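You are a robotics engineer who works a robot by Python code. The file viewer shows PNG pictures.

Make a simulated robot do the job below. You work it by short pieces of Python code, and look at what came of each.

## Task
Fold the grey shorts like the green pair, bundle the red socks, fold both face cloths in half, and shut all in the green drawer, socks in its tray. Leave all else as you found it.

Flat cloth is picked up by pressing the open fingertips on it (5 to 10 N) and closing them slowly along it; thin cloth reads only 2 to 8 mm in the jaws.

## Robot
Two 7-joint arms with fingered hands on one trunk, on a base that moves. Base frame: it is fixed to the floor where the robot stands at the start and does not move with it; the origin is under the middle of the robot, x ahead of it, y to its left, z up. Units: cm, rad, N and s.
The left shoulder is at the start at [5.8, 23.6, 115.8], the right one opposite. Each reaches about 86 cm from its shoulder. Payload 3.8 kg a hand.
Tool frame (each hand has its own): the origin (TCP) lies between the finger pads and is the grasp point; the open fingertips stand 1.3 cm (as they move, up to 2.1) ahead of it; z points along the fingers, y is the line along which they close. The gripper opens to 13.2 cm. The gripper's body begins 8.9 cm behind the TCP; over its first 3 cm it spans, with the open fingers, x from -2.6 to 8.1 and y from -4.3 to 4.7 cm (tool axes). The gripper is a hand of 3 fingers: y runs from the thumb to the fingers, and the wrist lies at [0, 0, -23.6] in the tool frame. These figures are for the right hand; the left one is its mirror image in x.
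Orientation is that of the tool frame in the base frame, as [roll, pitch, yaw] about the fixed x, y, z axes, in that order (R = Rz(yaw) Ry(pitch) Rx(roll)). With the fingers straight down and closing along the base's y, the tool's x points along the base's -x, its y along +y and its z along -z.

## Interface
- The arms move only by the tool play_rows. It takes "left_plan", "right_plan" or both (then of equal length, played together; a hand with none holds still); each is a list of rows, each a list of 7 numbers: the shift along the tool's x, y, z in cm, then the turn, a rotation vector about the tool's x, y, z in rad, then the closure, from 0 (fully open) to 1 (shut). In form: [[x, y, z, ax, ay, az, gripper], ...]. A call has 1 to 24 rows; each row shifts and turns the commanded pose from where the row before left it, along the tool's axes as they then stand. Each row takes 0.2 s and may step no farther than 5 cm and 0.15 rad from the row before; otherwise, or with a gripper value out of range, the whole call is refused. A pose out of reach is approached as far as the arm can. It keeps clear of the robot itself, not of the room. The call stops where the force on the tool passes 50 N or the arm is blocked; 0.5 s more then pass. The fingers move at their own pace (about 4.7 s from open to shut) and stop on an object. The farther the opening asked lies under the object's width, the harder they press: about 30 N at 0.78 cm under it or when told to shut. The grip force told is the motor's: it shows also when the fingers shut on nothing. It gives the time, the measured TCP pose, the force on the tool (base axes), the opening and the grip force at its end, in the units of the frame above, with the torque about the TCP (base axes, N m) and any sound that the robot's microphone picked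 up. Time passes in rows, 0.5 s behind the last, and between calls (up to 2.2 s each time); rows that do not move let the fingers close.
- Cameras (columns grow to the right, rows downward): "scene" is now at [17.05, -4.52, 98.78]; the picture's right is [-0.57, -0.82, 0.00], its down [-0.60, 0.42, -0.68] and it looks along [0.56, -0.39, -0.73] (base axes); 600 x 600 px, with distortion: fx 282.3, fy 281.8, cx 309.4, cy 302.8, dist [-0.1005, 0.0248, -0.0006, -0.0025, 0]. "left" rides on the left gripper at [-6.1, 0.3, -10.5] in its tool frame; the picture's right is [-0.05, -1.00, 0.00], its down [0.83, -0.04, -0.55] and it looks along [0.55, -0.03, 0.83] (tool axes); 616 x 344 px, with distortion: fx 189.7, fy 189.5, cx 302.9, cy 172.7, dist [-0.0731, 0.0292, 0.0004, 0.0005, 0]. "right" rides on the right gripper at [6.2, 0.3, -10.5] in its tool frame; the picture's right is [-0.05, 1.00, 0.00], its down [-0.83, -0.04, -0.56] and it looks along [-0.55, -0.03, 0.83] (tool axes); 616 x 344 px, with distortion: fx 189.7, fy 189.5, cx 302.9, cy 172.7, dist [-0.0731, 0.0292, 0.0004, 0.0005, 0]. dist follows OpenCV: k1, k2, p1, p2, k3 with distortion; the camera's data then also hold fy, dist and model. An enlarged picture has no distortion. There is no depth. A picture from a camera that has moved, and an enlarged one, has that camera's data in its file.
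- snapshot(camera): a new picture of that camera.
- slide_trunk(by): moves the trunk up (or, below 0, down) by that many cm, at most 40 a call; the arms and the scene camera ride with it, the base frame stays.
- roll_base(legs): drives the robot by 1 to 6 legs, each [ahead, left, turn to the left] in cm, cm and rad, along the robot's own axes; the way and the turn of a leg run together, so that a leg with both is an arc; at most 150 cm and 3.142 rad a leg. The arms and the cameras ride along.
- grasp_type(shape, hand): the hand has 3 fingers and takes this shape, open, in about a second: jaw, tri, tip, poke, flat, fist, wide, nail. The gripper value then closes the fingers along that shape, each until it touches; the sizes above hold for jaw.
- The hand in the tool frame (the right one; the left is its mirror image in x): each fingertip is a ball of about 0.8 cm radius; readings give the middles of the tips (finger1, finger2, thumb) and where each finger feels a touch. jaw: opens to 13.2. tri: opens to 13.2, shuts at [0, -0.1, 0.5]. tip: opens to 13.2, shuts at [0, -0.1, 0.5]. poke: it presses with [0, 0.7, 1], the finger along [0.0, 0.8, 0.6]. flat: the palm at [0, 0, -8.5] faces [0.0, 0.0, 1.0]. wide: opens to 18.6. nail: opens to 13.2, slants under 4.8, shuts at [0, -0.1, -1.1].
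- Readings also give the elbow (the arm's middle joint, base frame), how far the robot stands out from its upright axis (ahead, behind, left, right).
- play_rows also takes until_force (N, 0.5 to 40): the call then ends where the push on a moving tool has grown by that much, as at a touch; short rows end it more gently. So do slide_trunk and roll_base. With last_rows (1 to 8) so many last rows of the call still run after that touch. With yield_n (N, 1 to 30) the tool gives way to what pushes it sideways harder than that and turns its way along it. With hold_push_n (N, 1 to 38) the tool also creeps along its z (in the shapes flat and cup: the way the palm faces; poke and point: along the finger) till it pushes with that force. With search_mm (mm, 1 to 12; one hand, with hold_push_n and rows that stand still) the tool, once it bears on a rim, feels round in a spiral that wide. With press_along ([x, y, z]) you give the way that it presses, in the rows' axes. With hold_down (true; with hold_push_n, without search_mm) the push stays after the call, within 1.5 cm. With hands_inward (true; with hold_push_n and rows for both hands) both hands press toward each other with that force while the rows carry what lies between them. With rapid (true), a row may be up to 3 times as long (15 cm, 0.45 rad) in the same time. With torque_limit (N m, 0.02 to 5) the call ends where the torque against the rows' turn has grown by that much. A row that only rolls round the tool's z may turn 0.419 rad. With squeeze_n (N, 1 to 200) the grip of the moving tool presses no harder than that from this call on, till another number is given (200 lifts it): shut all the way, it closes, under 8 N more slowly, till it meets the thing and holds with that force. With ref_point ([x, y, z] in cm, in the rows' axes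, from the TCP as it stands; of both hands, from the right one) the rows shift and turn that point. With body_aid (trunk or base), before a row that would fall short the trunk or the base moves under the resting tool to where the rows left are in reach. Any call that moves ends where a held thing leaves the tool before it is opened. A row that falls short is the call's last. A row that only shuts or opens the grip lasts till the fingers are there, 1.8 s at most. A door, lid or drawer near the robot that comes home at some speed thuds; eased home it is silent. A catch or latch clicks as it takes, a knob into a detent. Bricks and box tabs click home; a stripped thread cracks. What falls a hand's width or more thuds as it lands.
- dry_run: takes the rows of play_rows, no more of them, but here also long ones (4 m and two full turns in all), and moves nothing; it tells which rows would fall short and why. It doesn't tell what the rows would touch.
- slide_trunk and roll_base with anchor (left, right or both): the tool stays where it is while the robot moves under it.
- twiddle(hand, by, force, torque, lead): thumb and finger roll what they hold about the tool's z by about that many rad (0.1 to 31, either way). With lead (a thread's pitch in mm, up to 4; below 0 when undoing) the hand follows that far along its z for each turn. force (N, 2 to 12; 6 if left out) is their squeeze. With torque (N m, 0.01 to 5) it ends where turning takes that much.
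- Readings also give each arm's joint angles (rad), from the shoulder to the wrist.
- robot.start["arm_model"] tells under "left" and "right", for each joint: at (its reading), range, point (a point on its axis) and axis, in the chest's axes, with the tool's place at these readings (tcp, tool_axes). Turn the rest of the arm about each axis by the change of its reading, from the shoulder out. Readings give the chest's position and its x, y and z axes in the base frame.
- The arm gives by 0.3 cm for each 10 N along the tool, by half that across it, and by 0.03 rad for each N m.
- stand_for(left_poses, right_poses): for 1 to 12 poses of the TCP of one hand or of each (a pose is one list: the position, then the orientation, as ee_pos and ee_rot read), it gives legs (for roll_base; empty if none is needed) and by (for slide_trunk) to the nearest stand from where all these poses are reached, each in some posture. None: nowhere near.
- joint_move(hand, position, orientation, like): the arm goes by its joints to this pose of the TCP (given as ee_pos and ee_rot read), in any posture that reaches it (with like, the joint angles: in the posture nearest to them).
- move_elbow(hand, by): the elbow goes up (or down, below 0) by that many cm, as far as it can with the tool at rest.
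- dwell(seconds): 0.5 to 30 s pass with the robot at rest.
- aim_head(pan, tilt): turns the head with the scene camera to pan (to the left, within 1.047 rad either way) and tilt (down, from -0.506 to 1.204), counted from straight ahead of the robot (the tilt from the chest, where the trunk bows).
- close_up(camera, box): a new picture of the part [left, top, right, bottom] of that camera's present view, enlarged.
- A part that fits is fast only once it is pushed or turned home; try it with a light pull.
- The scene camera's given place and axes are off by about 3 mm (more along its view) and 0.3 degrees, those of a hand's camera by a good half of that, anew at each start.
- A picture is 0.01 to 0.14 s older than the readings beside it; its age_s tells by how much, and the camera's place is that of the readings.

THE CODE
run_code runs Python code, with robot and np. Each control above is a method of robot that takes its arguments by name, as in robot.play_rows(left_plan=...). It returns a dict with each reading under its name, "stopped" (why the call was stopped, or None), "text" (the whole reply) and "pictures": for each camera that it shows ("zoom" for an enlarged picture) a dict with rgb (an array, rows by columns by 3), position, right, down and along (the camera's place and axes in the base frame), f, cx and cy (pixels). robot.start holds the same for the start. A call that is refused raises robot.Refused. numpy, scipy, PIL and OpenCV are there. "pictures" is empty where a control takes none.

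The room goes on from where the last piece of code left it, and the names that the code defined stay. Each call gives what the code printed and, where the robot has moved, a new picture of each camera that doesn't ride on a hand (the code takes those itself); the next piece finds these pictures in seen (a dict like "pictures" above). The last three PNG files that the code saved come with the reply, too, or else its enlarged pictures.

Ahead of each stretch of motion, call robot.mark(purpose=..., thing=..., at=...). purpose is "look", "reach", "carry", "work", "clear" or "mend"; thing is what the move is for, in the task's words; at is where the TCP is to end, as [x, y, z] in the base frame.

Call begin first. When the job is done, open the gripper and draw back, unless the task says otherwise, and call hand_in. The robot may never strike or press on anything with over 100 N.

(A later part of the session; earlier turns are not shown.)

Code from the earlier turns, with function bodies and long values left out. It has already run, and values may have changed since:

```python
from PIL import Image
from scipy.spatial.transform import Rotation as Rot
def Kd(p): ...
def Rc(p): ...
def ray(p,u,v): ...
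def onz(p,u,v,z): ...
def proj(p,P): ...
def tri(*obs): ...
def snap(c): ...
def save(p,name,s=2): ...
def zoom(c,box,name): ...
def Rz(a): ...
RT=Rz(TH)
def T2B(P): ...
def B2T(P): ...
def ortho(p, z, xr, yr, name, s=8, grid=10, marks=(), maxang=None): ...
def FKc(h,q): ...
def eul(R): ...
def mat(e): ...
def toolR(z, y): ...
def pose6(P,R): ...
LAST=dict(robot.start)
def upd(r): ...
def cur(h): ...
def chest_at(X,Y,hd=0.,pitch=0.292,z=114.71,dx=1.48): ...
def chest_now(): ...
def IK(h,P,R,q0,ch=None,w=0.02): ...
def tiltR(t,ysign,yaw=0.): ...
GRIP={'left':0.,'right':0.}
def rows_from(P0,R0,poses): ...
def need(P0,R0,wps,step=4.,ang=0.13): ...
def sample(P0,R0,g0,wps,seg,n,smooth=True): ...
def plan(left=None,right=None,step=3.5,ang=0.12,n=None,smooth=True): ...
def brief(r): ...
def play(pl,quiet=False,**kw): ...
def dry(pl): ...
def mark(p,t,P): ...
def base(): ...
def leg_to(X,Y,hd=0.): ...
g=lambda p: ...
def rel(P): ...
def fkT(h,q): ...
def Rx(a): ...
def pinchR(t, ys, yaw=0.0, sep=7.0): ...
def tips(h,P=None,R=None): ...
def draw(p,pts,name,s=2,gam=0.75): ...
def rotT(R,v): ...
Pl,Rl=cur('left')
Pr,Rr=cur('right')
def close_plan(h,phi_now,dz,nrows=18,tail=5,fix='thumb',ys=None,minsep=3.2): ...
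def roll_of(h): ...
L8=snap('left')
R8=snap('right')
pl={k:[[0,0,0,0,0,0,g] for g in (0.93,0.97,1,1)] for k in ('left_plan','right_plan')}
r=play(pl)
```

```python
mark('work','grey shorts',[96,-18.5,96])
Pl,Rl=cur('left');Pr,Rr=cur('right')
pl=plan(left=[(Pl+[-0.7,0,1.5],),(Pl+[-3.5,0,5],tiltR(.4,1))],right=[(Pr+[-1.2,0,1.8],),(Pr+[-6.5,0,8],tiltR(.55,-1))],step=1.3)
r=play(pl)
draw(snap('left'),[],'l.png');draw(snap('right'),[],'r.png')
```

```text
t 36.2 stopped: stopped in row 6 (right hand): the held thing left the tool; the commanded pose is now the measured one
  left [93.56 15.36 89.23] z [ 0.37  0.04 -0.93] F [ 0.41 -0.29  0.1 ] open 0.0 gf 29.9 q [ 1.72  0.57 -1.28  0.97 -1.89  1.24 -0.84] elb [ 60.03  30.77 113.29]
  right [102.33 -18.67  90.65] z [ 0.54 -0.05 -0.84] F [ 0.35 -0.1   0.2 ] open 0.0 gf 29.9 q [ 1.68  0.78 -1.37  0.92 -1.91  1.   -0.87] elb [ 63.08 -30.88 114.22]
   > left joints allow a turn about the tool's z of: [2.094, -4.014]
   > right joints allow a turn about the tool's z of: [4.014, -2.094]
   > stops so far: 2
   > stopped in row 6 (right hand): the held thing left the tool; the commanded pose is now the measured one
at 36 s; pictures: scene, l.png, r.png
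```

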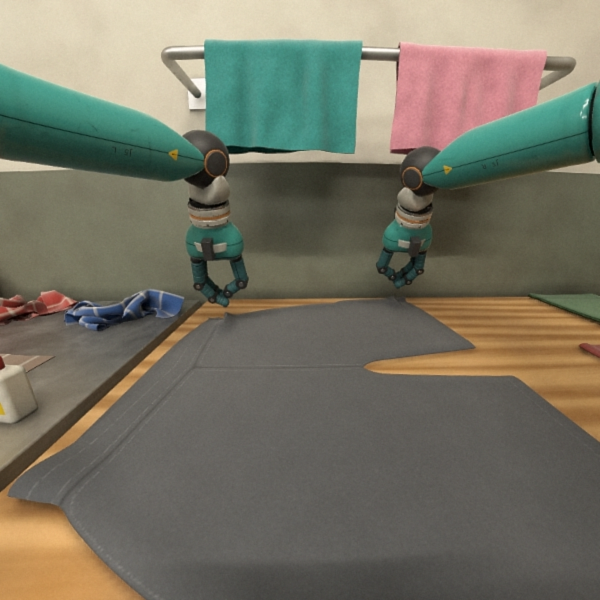

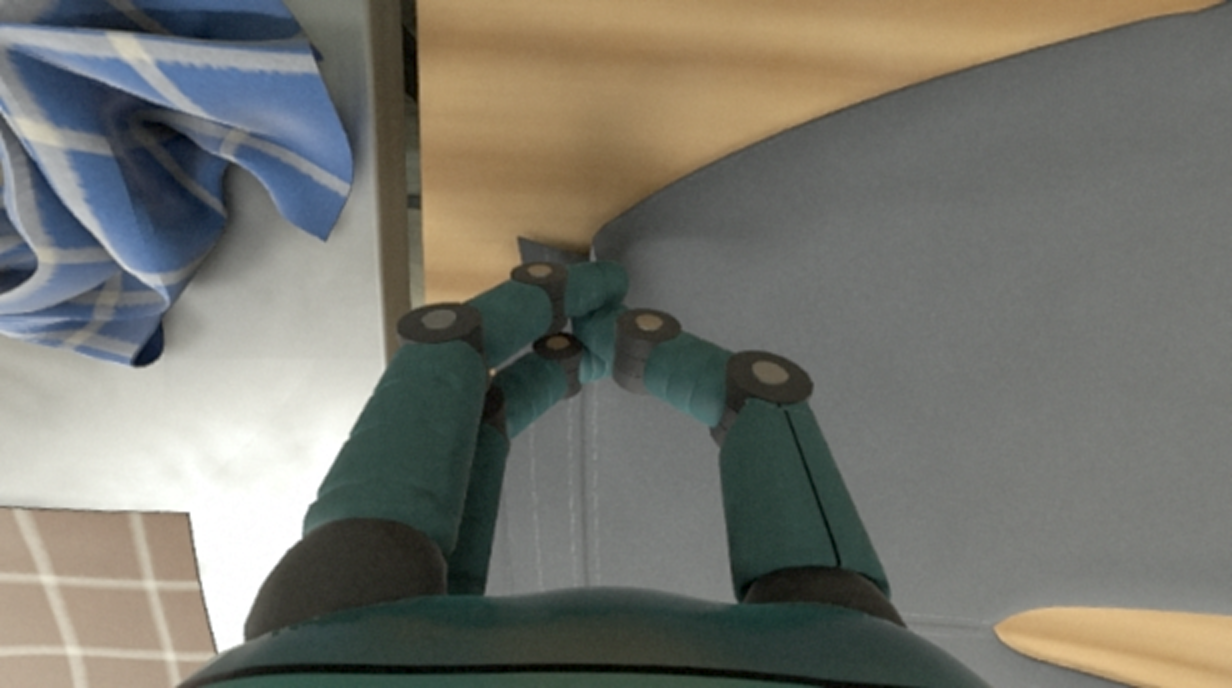

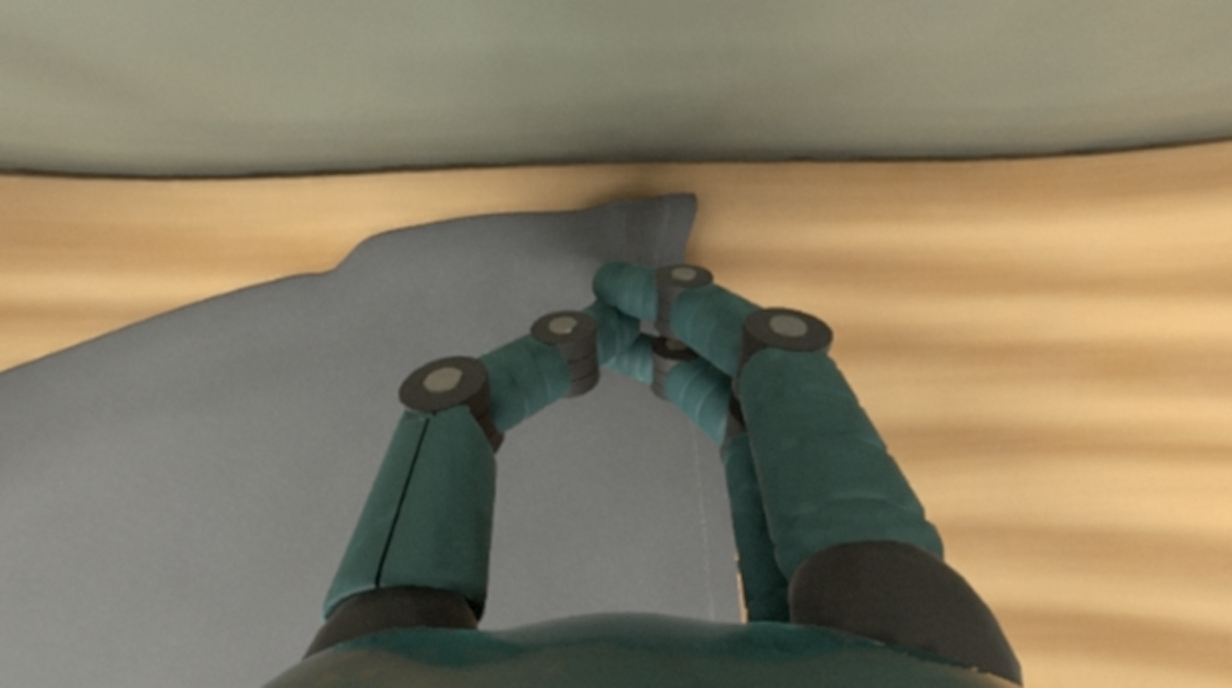

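```python
print(r['left_fingertips'],r['right_fingertips'])
z=zoom('scene',[170,240,270,340],'z1.png'); z=zoom('scene',[355,235,455,335],'z2.png')
S9=snap('scene')
ortho(S9,84.7,(45,112),(-35,30),'o1.png',s=12,grid=5)
```

```text
[[-1.18, 0.1, 0.11], [1.16, -0.43, -0.09], [-0.06, 0.31, -0.2]] [[1.2, 0.1, 0.3], [-1.19, 0.14, 0.21], [0.01, 0.1, -0.08]]
at 36 s; pictures: z1.png, z2.png, o1.png
```

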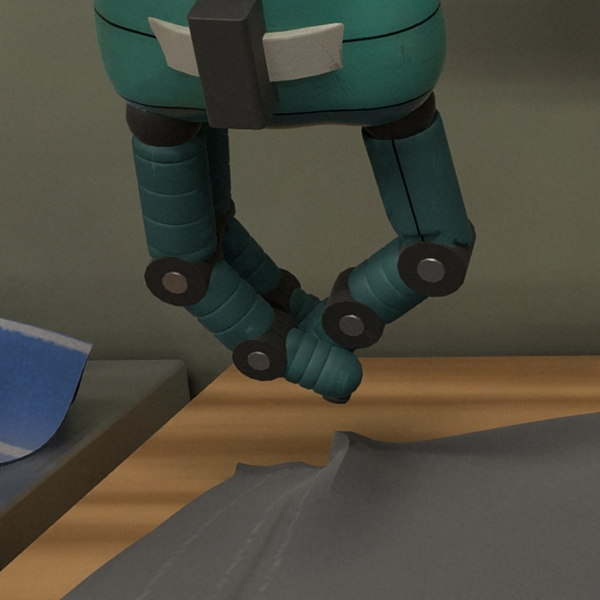

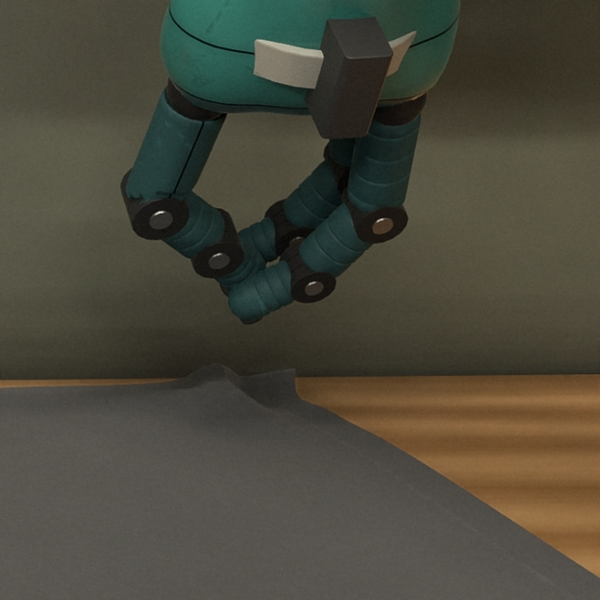

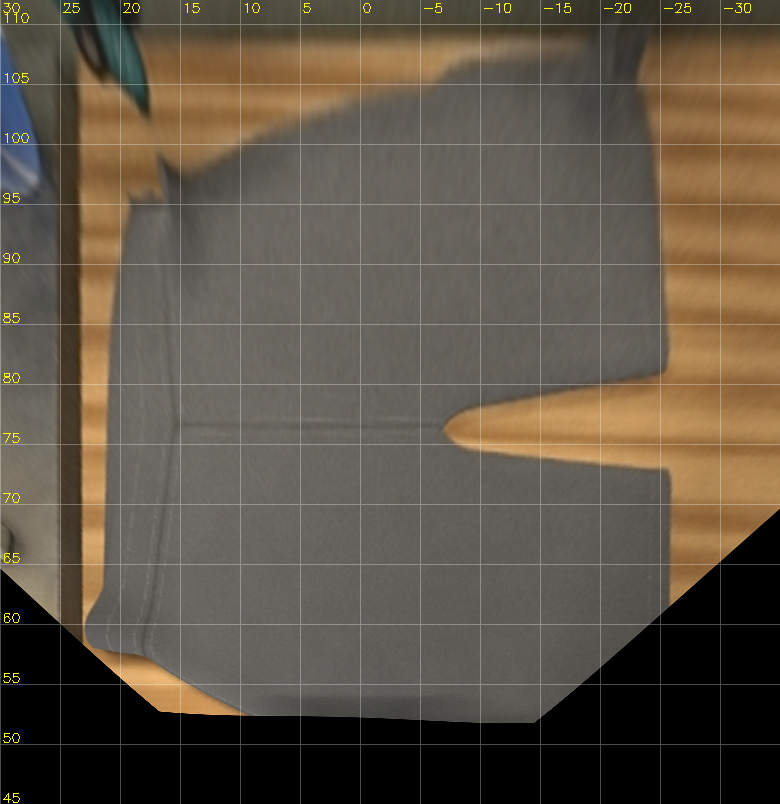

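```python
mark('mend','grey shorts',[104,-18,86])
for h in ('left','right'):
    r=upd(robot.grasp_type(shape='jaw',hand=h)); GRIP[h]=0.
brief(r)
L9=snap('left');R9=snap('right')
a=ortho(L9,84.7,(82,110),(0,28),None,s=22,grid=2); b=ortho(R9,84.7,(82,110),(-32,-4),None,s=22,grid=2)
Image.fromarray((255*(np.hstack([a,b])/255)**0.7).astype(np.uint8)).save('o1.png')
```

```text
t 38.0 stopped: None
  left [93.59 15.37 89.25] z [ 0.37  0.04 -0.93] F [ 0.13 -0.07 -0.1 ] open 13.11 gf 0.0 q [ 1.72  0.57 -1.28  0.96 -1.89  1.24 -0.84] elb [ 60.03  30.77 113.29]
  right [102.35 -18.66  90.65] z [ 0.54 -0.05 -0.84] F [ 0.22 -0.35  0.1 ] open 13.19 gf 0.0 q [ 1.69  0.78 -1.37  0.91 -1.91  1.01 -0.88] elb [ 63.17 -30.85 114.19]
   > stops so far: 2
at 38 s; pictures: scene, o1.png
```

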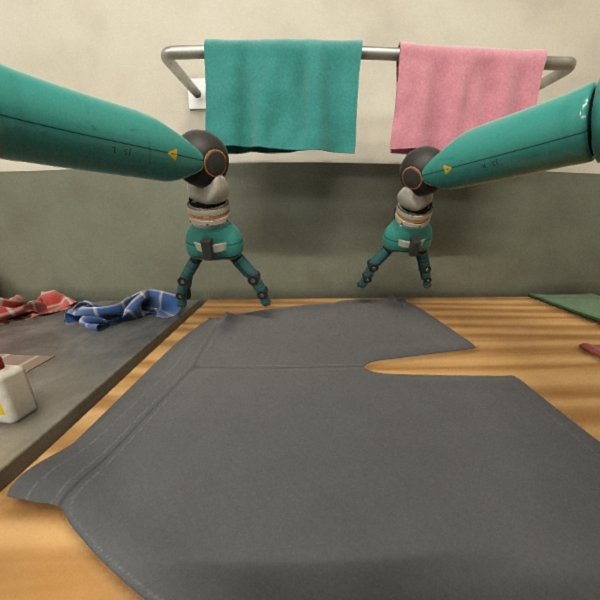

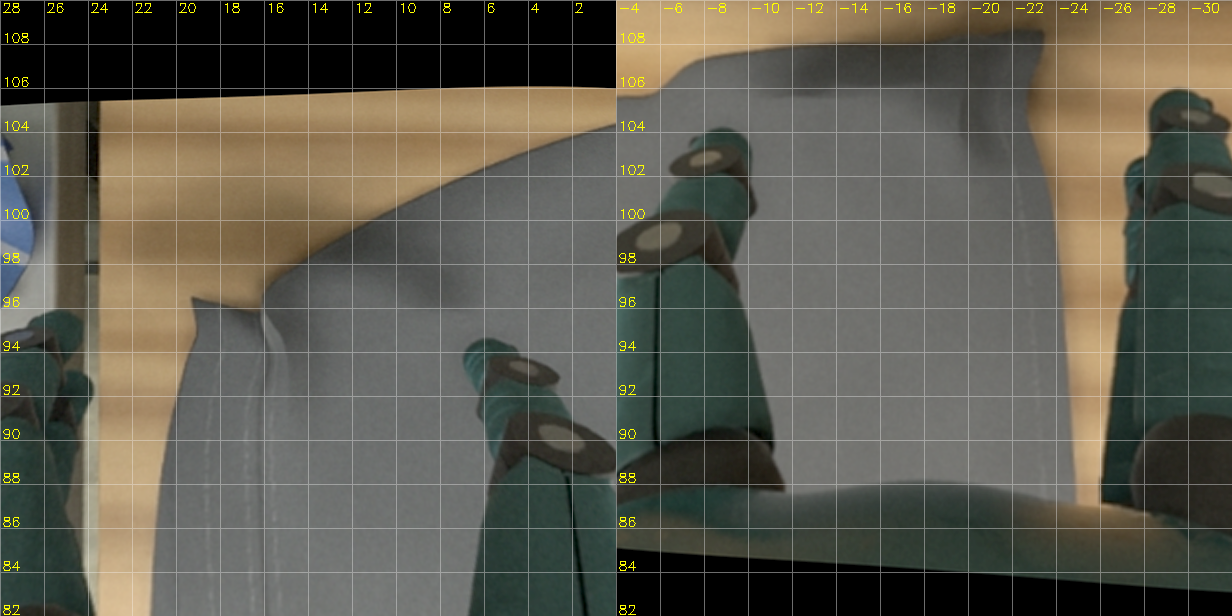

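```python
def gof(o): return 1-o/13.2
RL=pinchR(.42,1,0.13,sep=7.6); RRt=pinchR(.62,-1,0,sep=8.8)
PL=np.array([94.4,13.9,86.2]); PRt=np.array([103.6,-17.4,86.25])
pl=plan(left=[(PL+[0,0,1.2],RL,gof(7))],right=[(PRt+[0,0,1.2],RRt,gof(7))],n=12)
r=play(pl)
Z0={h:(np.array(r[h+'_ft_force']),np.array(r[h+'_torque'])) for h in ('left','right')}
def load(h):
    F=np.array(LAST[h+'_ft_force'])-Z0[h][0]; T=np.array(LAST[h+'_torque'])-Z0[h][1]
    P,R=cur(h); y=R[:,1].copy(); y[2]=0; y/=np.linalg.norm(y); ax=np.cross(y,[0,0,1])
    t=np.array(LAST[h+'_fingertips'])@R.T; lo=0 if t[0,2]<t[1,2] else 1
    yf,yt=t[lo]@y,t[2]@y; zc=min(t[lo,2],t[2,2])-0.9
    cop=(100*T@ax+zc*(F@y))/max(F[2],0.5)
    return F[2],(cop-(yf+yt)/2)/((yf-yt)/2),yf-yt
pl=plan(left=[(PL,)],right=[(PRt,)],n=3)
for k in pl: pl[k]+= [[0,0,0,0,0,0,GRIP[k[:-5]]]]*6
r=play(pl,hold_push_n=9)
for h in ('left','right'): print(h,load(h),roll_of(h),tips(h))
```

```text
t 40.9 stopped: None
  left [94.38 13.9  87.39] z [ 0.4   0.11 -0.91] F [ 0.53 -0.36 -0.1 ] open 7.26 gf 8.4 q [ 1.72  0.48 -1.33  0.89 -1.97  1.23 -0.68] elb [ 60.26  27.92 112.4 ]
  right [103.64 -17.4   87.49] z [ 0.59 -0.06 -0.81] F [ 0.12 -0.38  0.2 ] open 7.37 gf 7.1 q [ 1.65  0.7  -1.4   0.84 -1.99  0.91 -0.84] elb [ 63.4  -28.89 112.2 ]
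   > left joints allow a turn about the tool's z of: [2.269, -3.84]
   > right joints allow a turn about the tool's z of: [4.014, -2.094]
   > stops so far: 2
t 43.0 stopped: None
  left [94.74 13.93 85.94] z [ 0.4   0.11 -0.91] F [ 1.7  -0.72  8.9 ] open 6.99 gf 0.0 q [ 1.7   0.45 -1.33  0.83 -1.98  1.19 -0.7 ] elb [ 60.33  27.11 111.5 ]
  right [104.04 -17.43  86.06] z [ 0.59 -0.06 -0.81] F [-2.35 -0.53 10.  ] open 6.99 gf 0.0 q [ 1.63  0.66 -1.4   0.76 -1.98  0.87 -0.87] elb [ 63.49 -27.83 111.09]
   > left_mean force: [0.61, -0.83, 11.56]
   > left_touch: [-, -, [0.48, -4.93, 1.36]]
   > right_mean force: [-2.65, 0.46, 11.22]
   > right_touch: [-, -, [-0.48, -4.87, 1.43]]
   > left joints allow a turn about the tool's z of: [2.269, -3.84]
   > right joints allow a turn about the tool's z of: [4.014, -2.094]
   > stops so far: 2
left (np.float64(9.0), np.float64(0.1801112677945863), np.float64(8.716782177867648)) 0.06154360961323592 [[95.57 18.39 86.3 ]
 [93.32 18.15 85.29]
 [95.43  9.64 85.29]]
right (np.float64(9.8), np.float64(-0.010873711168932784), np.float64(8.608812476019196)) 0.0716571124125182 [[105.28 -21.67  86.69]
 [103.54 -21.68  85.15]
 [104.31 -13.07  85.38]]
at 43 s; pictures: scene
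```

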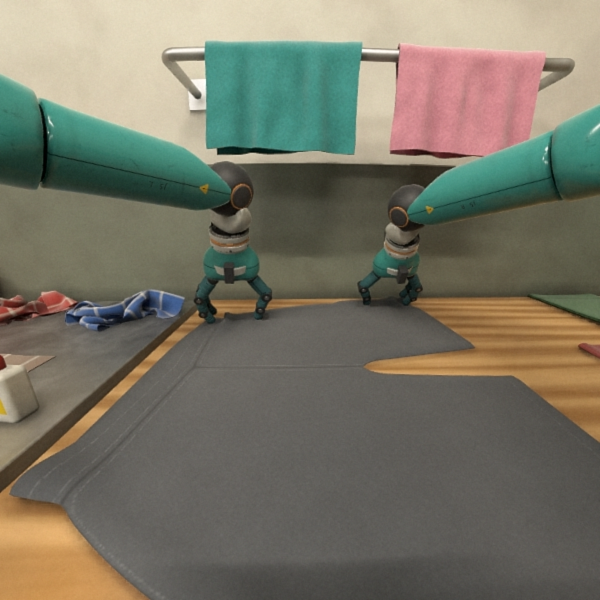

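```python
def stage_rows(h,o1,dphi,n,fix='thumb',tail=1):
    P,R=cur(h); o0=13.2*(1-GRIP[h])
    th=lambda o:np.array([0,-(o/2+0.93),0.44]) if fix=='thumb' else (np.array([0,o/2+0.75,0.5]) if fix=='fingers' else np.array([0,0,0.5]))
    A=P+B2T(R@th(o0)); ytab=B2T(R[:,1]); ax=np.cross(ytab,[0,0,1]); ax/=np.linalg.norm(ax)
    poses=[]
    for i in range(1,n+1):
        s=i/n; o=o0+(o1-o0)*s; Rn=rotT(R,ax*dphi*min(1,s*1.3))
        poses.append((A-B2T(Rn@th(o)),Rn,gof(o)))
    poses+=[poses[-1]]*tail
    return rows_from(P,R,poses)
def close_stage(hs,o1,n=4,ut=-0.15,push=9,fix='thumb',**kw):
    pl={}
    for h in hs:
        F,u,sep=load(h); phi=roll_of(h); o0=13.2*(1-GRIP[h]); sep0=o0+1.7; sep1=max(o1+1.7,3.0)
        dz=sep0*np.sin(phi)+0.17*(np.clip(u,-1.2,1.2)-ut)
        dphi=np.clip(np.arcsin(np.clip(dz/sep1,-.3,.3))-phi,-.08,.08)
        pl[h+'_plan']=stage_rows(h,o1,dphi,n,fix if isinstance(fix,str) else fix[h])
    r=play(pl,quiet=True,hold_push_n=push,**kw)
    for h in hs: print(h,'o',r[h+'_opening'],'gf',r[h+'_grip_force'],'load',np.array(load(h)),'roll %.3f'%roll_of(h),'P',cur(h)[0],'q4',r[h+'_joint angles'][3],r.get(h+'_touch'))
    if r['stopped'] or 'out of reach' in r['text']: print(r['text'].split('head pan')[1] if r['stopped'] else 'short')
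    return r
for o1 in (5.7,4.5,3.4):
    r=close_stage(('left','right'),o1)
draw(snap('left'),[],'l.png');draw(snap('right'),[],'r.png'); z=zoom('scene',[170,240,450,360],'s.png')
```

```text
left o 5.55 gf 0.1 load [ 9.1  -0.66  7.22] roll 0.082 P [94.89 13.42 85.93] q4 0.792 [None, None, [0.38, -3.79, 1.31]]
right o 5.59 gf 0.1 load [ 8.   -0.44  7.43] roll 0.090 P [104.27 -16.92  86.  ] q4 0.73 [None, None, [-0.44, -3.92, 1.3]]
left o 4.26 gf 0.1 load [12.   0.4  5.8] roll 0.086 P [94.91 12.71 85.94] q4 0.766 [None, None, [0.47, -3.21, 1.41]]
right o 4.45 gf 0.1 load [10.   -0.2   5.87] roll 0.105 P [104.27 -16.31  85.97] q4 0.695 [None, None, [-0.53, -3.2, 1.31]]
left o 3.38 gf 0.0 load [ 9.5  -0.2   4.75] roll 0.123 P [94.99 12.24 85.89] q4 0.693 [None, None, [0.53, -2.49, 1.28]]
right o 3.27 gf 0.1 load [11.5   0.14  4.79] roll 0.128 P [104.29 -15.6   85.98] q4 0.681 [None, [-1.67, 2.18, 1.33], None]
at 48 s; pictures: scene, l.png, r.png, s.png
```

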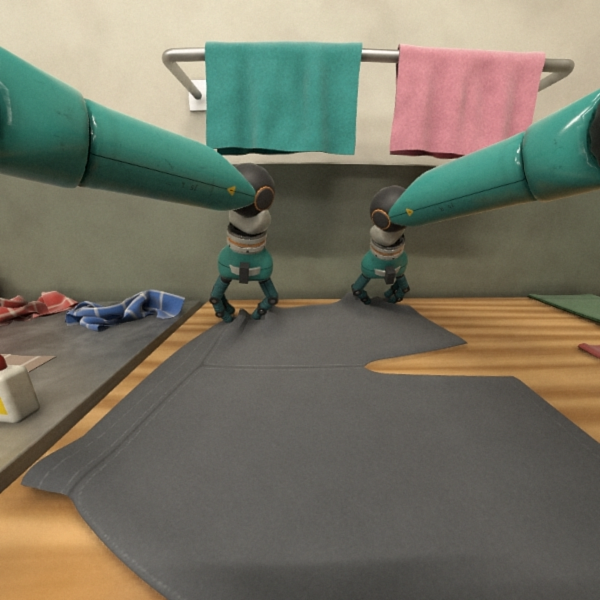

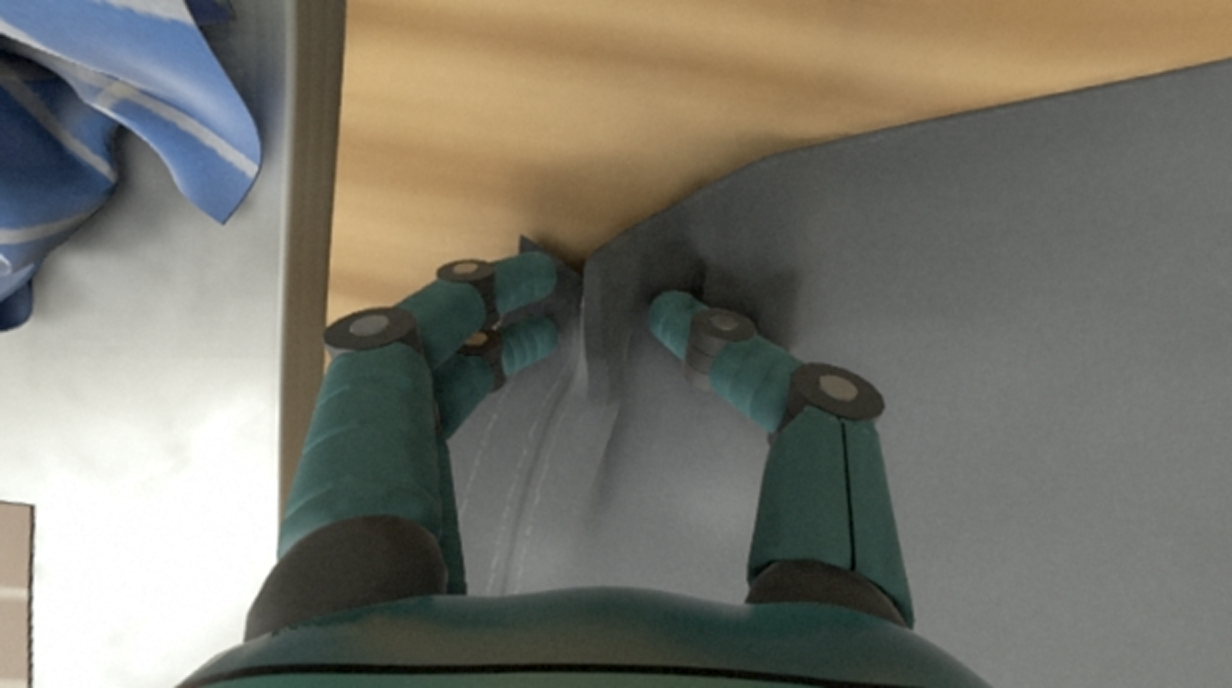

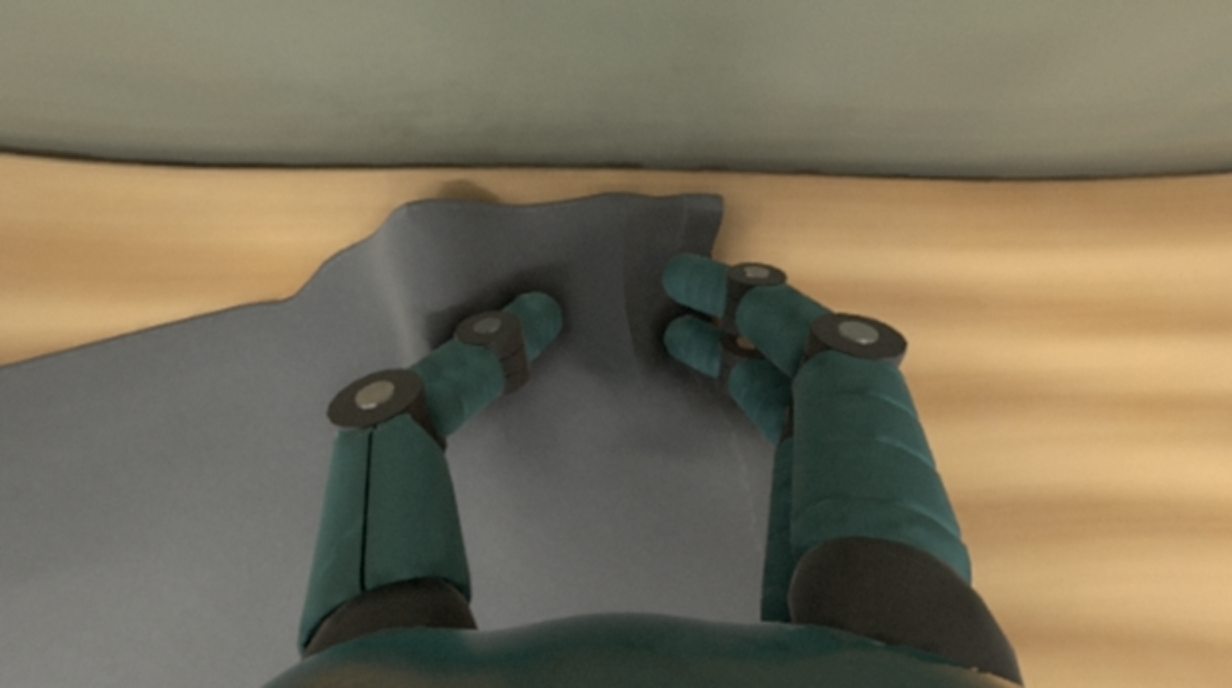

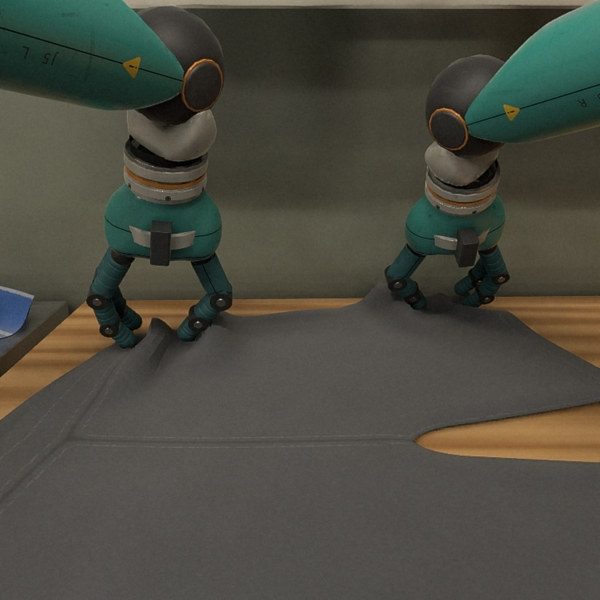

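```python
L10=snap('left');R10=snap('right')
a=ortho(L10,84.7,(82,110),(0,28),None,s=22,grid=2); b=ortho(R10,84.7,(82,110),(-30,-2),None,s=22,grid=2)
Image.fromarray((255*(np.hstack([a,b])/255)**0.7).astype(np.uint8)).save('o1.png')
def zz(c,box,name,gam=0.65,s=1.5):
    p=robot.close_up(camera=c,box=box)['pictures']['zoom']; save((255*(p['rgb']/255)**gam).astype(np.uint8),name,s); return p
z=zz('scene',[195,255,295,355],'z1.png'); z=zz('scene',[330,250,430,350],'z2.png')
```

```text
at 48 s; pictures: o1.png, z1.png, z2.png
```

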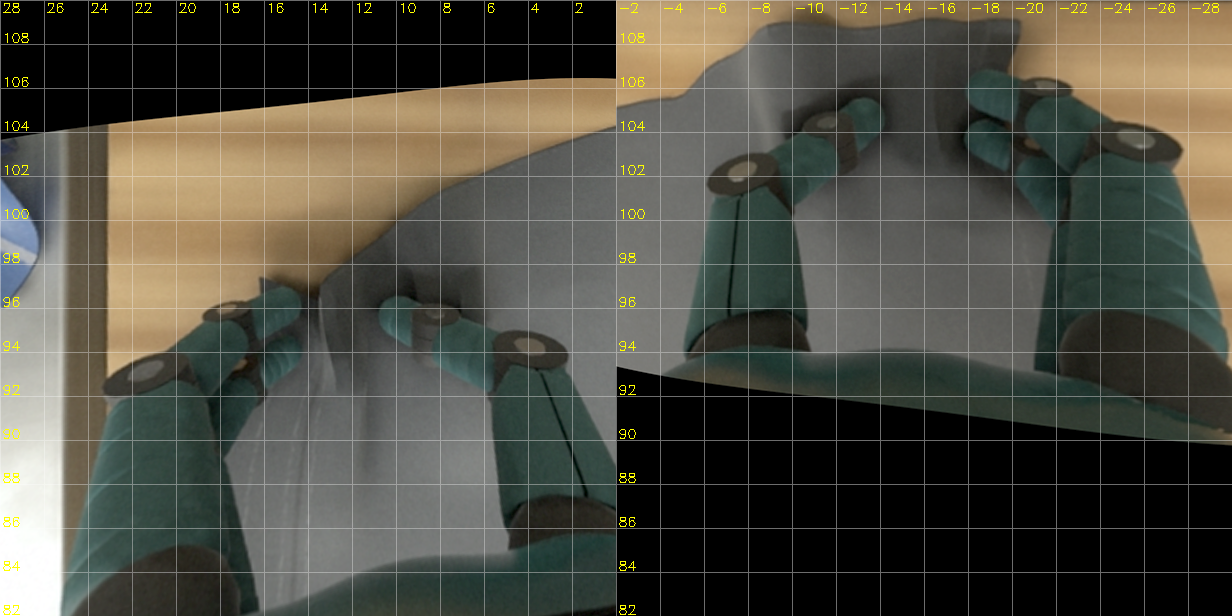

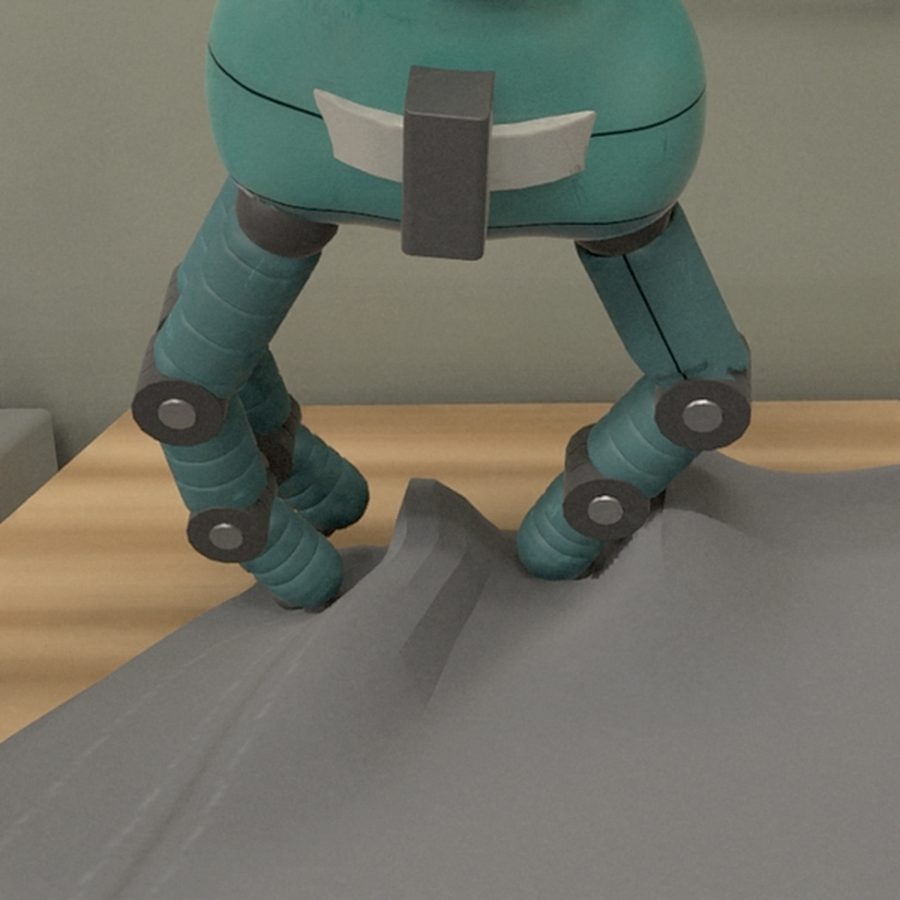

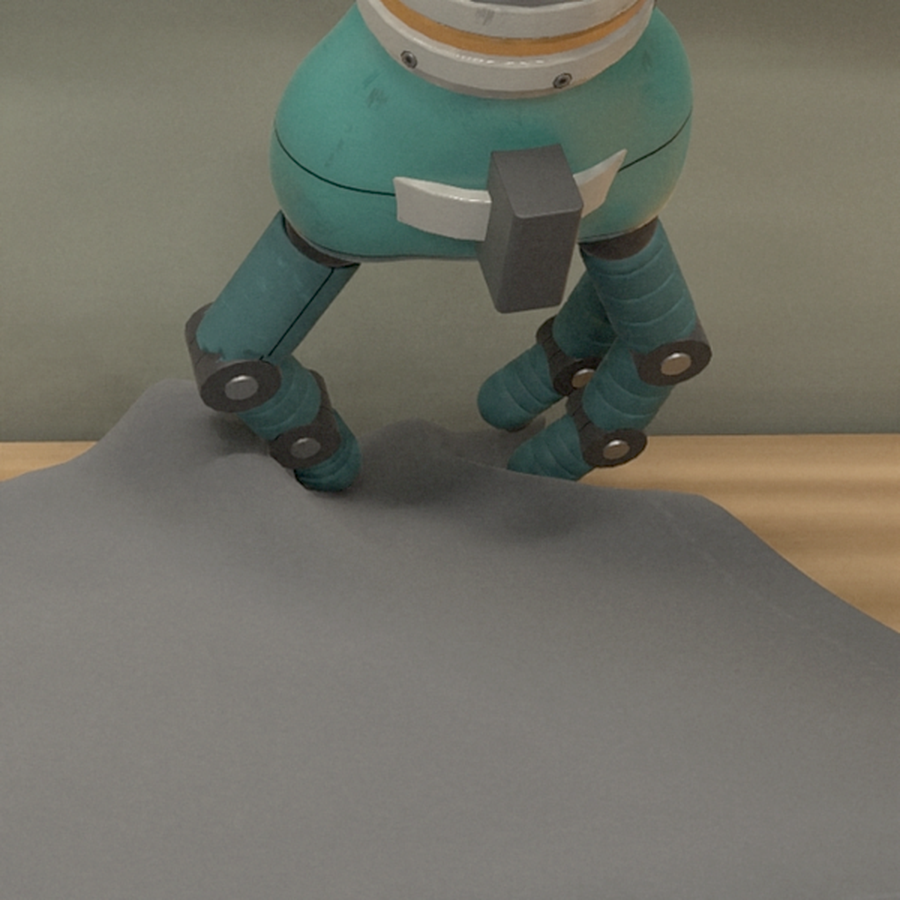

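```python
mark('mend','grey shorts',[104,-9.8,86.3])
Pr,Rr=cur('right'); RRt=pinchR(.66,-1,0.05,sep=9.)
PRt=np.array([104.0,-9.9,86.3])
pl=plan(right=[(Pr+[-0.3,0,3.2],None,gof(4)),(PRt+[-0.3,-1,3.6],RRt,gof(6.3)),(PRt+[0,0,2.2],RRt,gof(6.6))],n=11)
dry(pl); r=play(pl)
R11=snap('right')
b=ortho(R11,85.5,(90,112),(-28,2),None,s=28,grid=2,marks=tips('right'))
Image.fromarray((255*(b/255)**0.7).astype(np.uint8)).save('o1.png')
z=zz('scene',[315,250,415,350],'z2.png')
```

```text
every row is in reach
right fingertips at the last pose, as now bent (base frame): [[96.7, -43.7, 88.3], [94.9, -43.5, 86.8], [97.0, -38.7, 87.2]]
t 51.6 stopped: None
  left [95.11 12.35 85.98] z [ 0.4   0.16 -0.9 ] F [-1.79  2.68 11.8 ] open 3.53 gf 0.0 q [ 1.73  0.35 -1.35  0.7  -1.99  1.21 -0.73] elb [ 60.46  23.76 111.59]
  right [104.02 -10.05  87.77] z [ 0.61 -0.03 -0.79] F [ 0.41 -0.29  0.4 ] open 6.5 gf 0.0 q [ 1.69  0.54 -1.41  0.72 -2.01  0.9  -0.83] elb [ 63.99 -23.45 111.83]
   > left_touch: [-, -, [0.55, -2.88, 1.36]]
   > right joints allow a turn about the tool's z of: [4.014, -2.094]
   > stops so far: 2
at 52 s; pictures: scene, o1.png, z2.png
```

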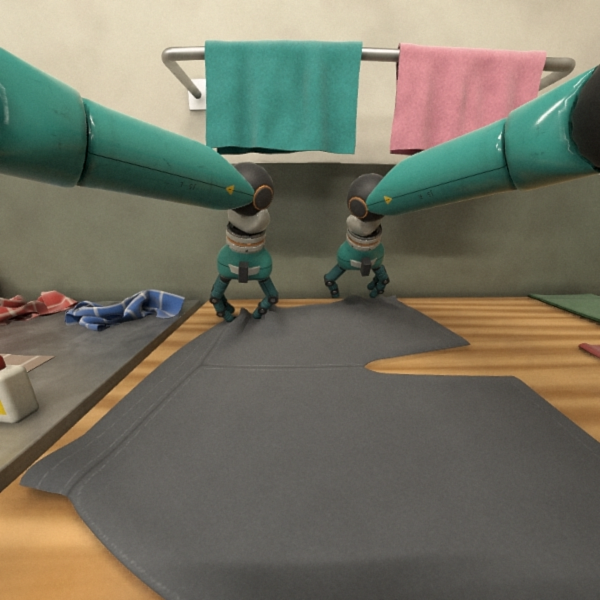

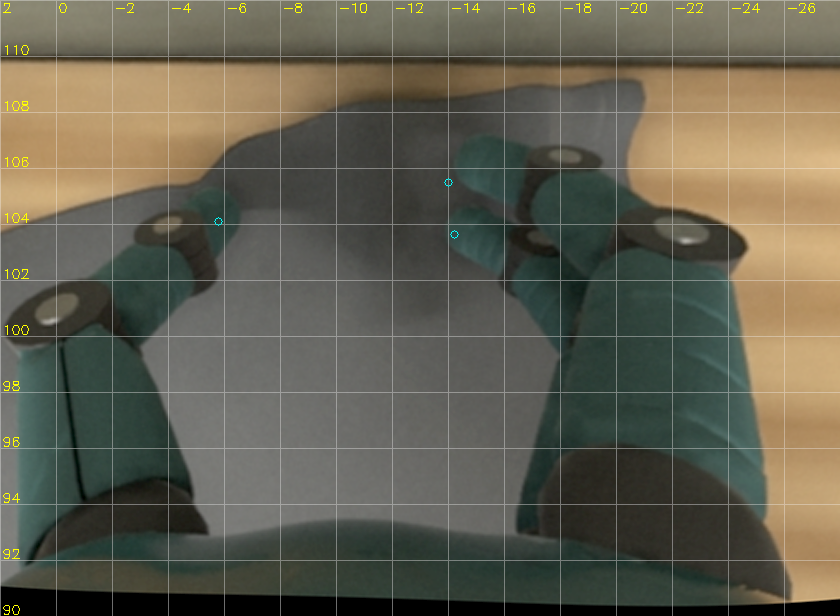

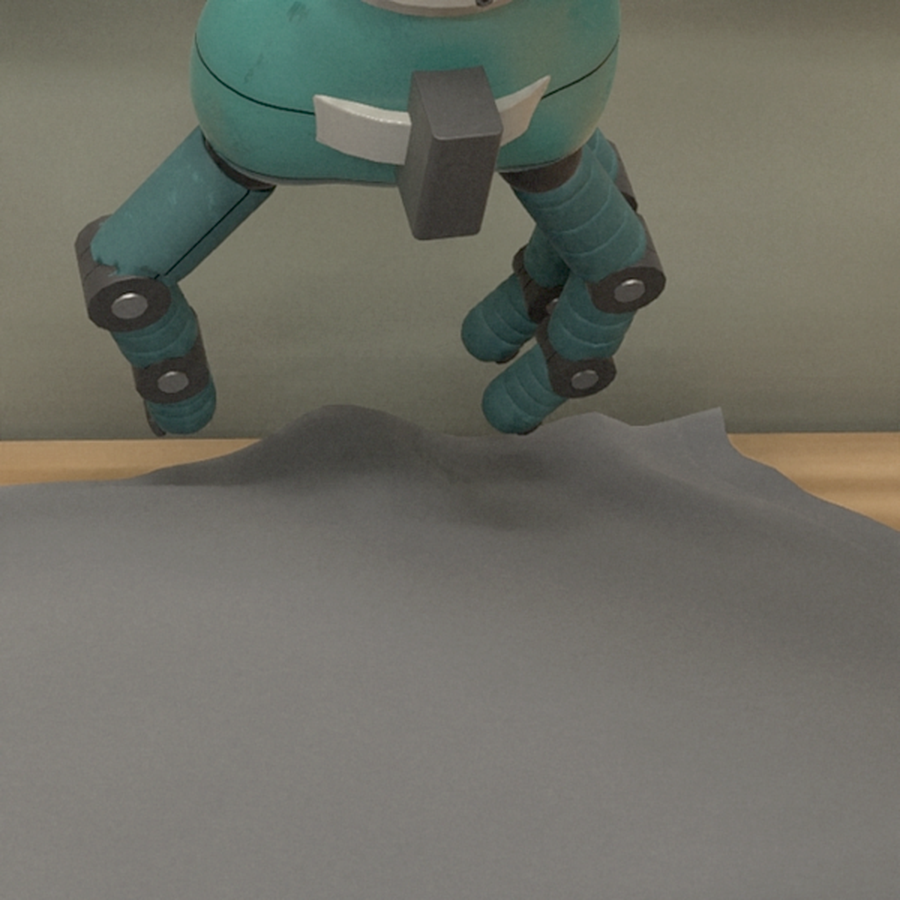

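```python
mark('reach','grey shorts',[95,11,86])
r=close_stage(('left',),2.2,ut=0.0,squeeze_n=14)
r=close_stage(('left',),1.1,ut=0.0)
z=zz('scene',[200,255,300,355],'z1.png'); z=zz('left',[230,100,380,220],'z2.png')
```

```text
left o 1.71 gf 1.1 load [12.1   0.67  2.78] roll 0.129 P [95.07 11.78 85.87] q4 0.665 None
left o 1.1 gf 5.7 load [10.4   0.79  2.23] roll 0.201 P [95.2  11.17 85.77] q4 0.504 None
at 55 s; pictures: scene, z1.png, z2.png
```

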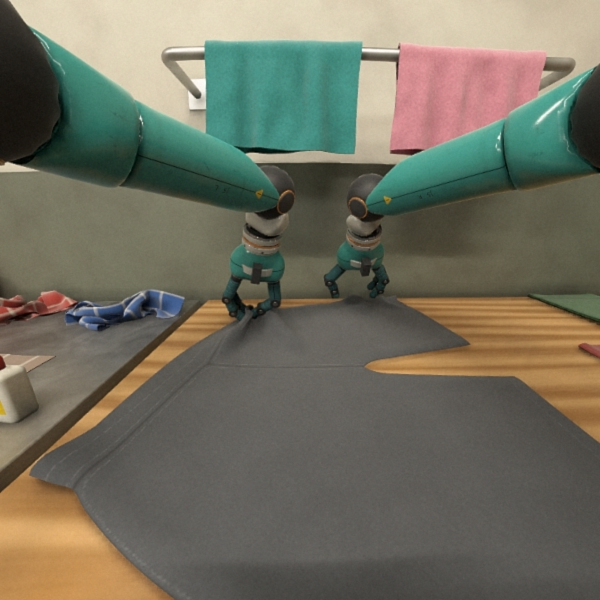

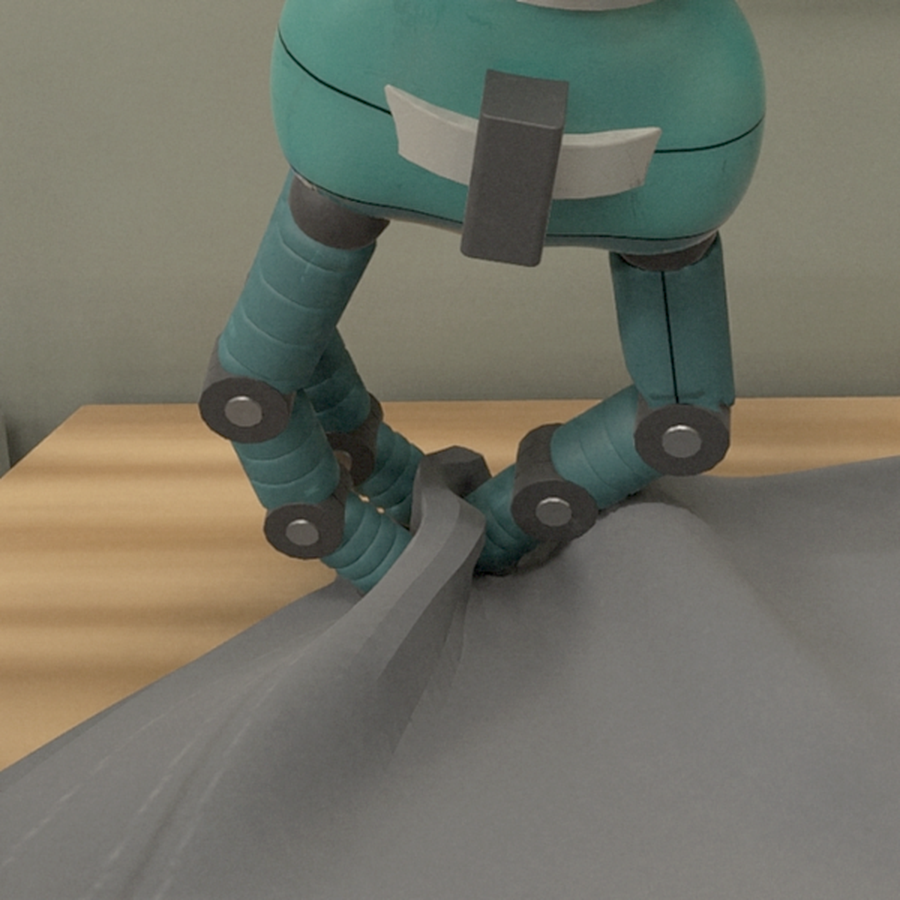

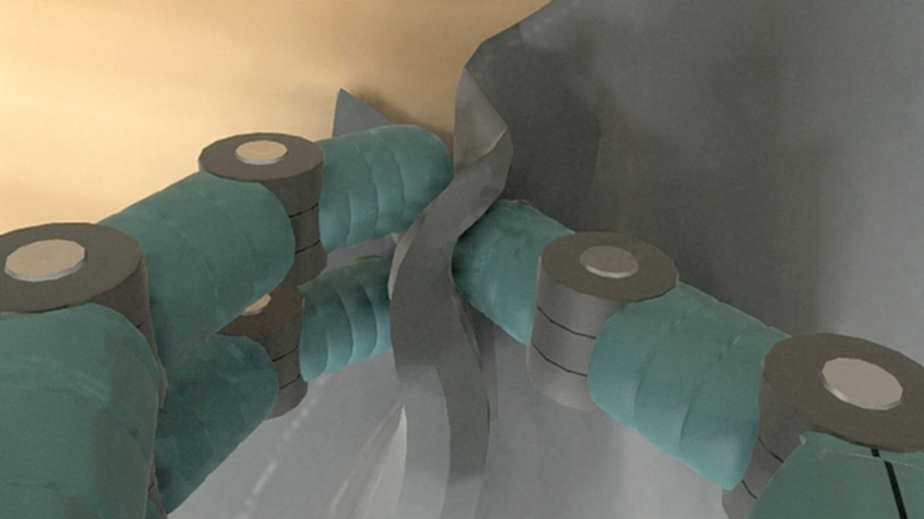

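```python
Pr,Rr=cur('right'); RRt=pinchR(.64,-1,0.0,sep=14.)
PRt=np.array([104.2,-13.3,86.3])
pl=plan(right=[(Pr+[0,-1.5,1.6],None,gof(9)),(PRt+[0,0,3.0],RRt,gof(11)),(PRt+[0,0,2.6],RRt,gof(11))],n=9)
pl['left_plan']=[[0,0,0,0,0,0,1.0]]*9
r=play(pl,squeeze_n=14)
Z0['right']=(np.array(r['right_ft_force']),np.array(r['right_torque']))
R11=snap('right')
b=ortho(R11,85.5,(90,112),(-28,2),None,s=28,grid=2,marks=tips('right'))
Image.fromarray((255*(b/255)**0.7).astype(np.uint8)).save('o1.png')
z=zz('scene',[200,255,300,355],'z1.png'); z=zz('scene',[320,250,420,350],'z2.png')
print(r['left_fingertips'])
```

```text
t 57.1 stopped: None
  left [95.22 11.18 85.77] z [ 0.38  0.23 -0.89] F [-0.95  2.32 10.2 ] open 0.99 gf 14.0 q [ 1.77  0.21 -1.38  0.5  -2.    1.24 -0.79] elb [ 59.99  19.22 111.4 ]
  right [104.21 -13.31  88.91] z [ 0.6  -0.04 -0.8 ] F [ 0.31 -0.32  0.4 ] open 11.1 gf 0.1 q [ 1.69  0.61 -1.4   0.76 -1.99  0.92 -0.82] elb [ 63.88 -25.79 112.52]
   > left joints allow a turn about the tool's z of: [2.269, -3.84]
   > right joints allow a turn about the tool's z of: [4.014, -2.094]
   > stops so far: 2
[[-1.16, 0.78, 0.3], [1.13, 1.19, 0.36], [-0.06, -0.65, 0.06]]
at 57 s; pictures: scene, o1.png, z1.png, z2.png
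```

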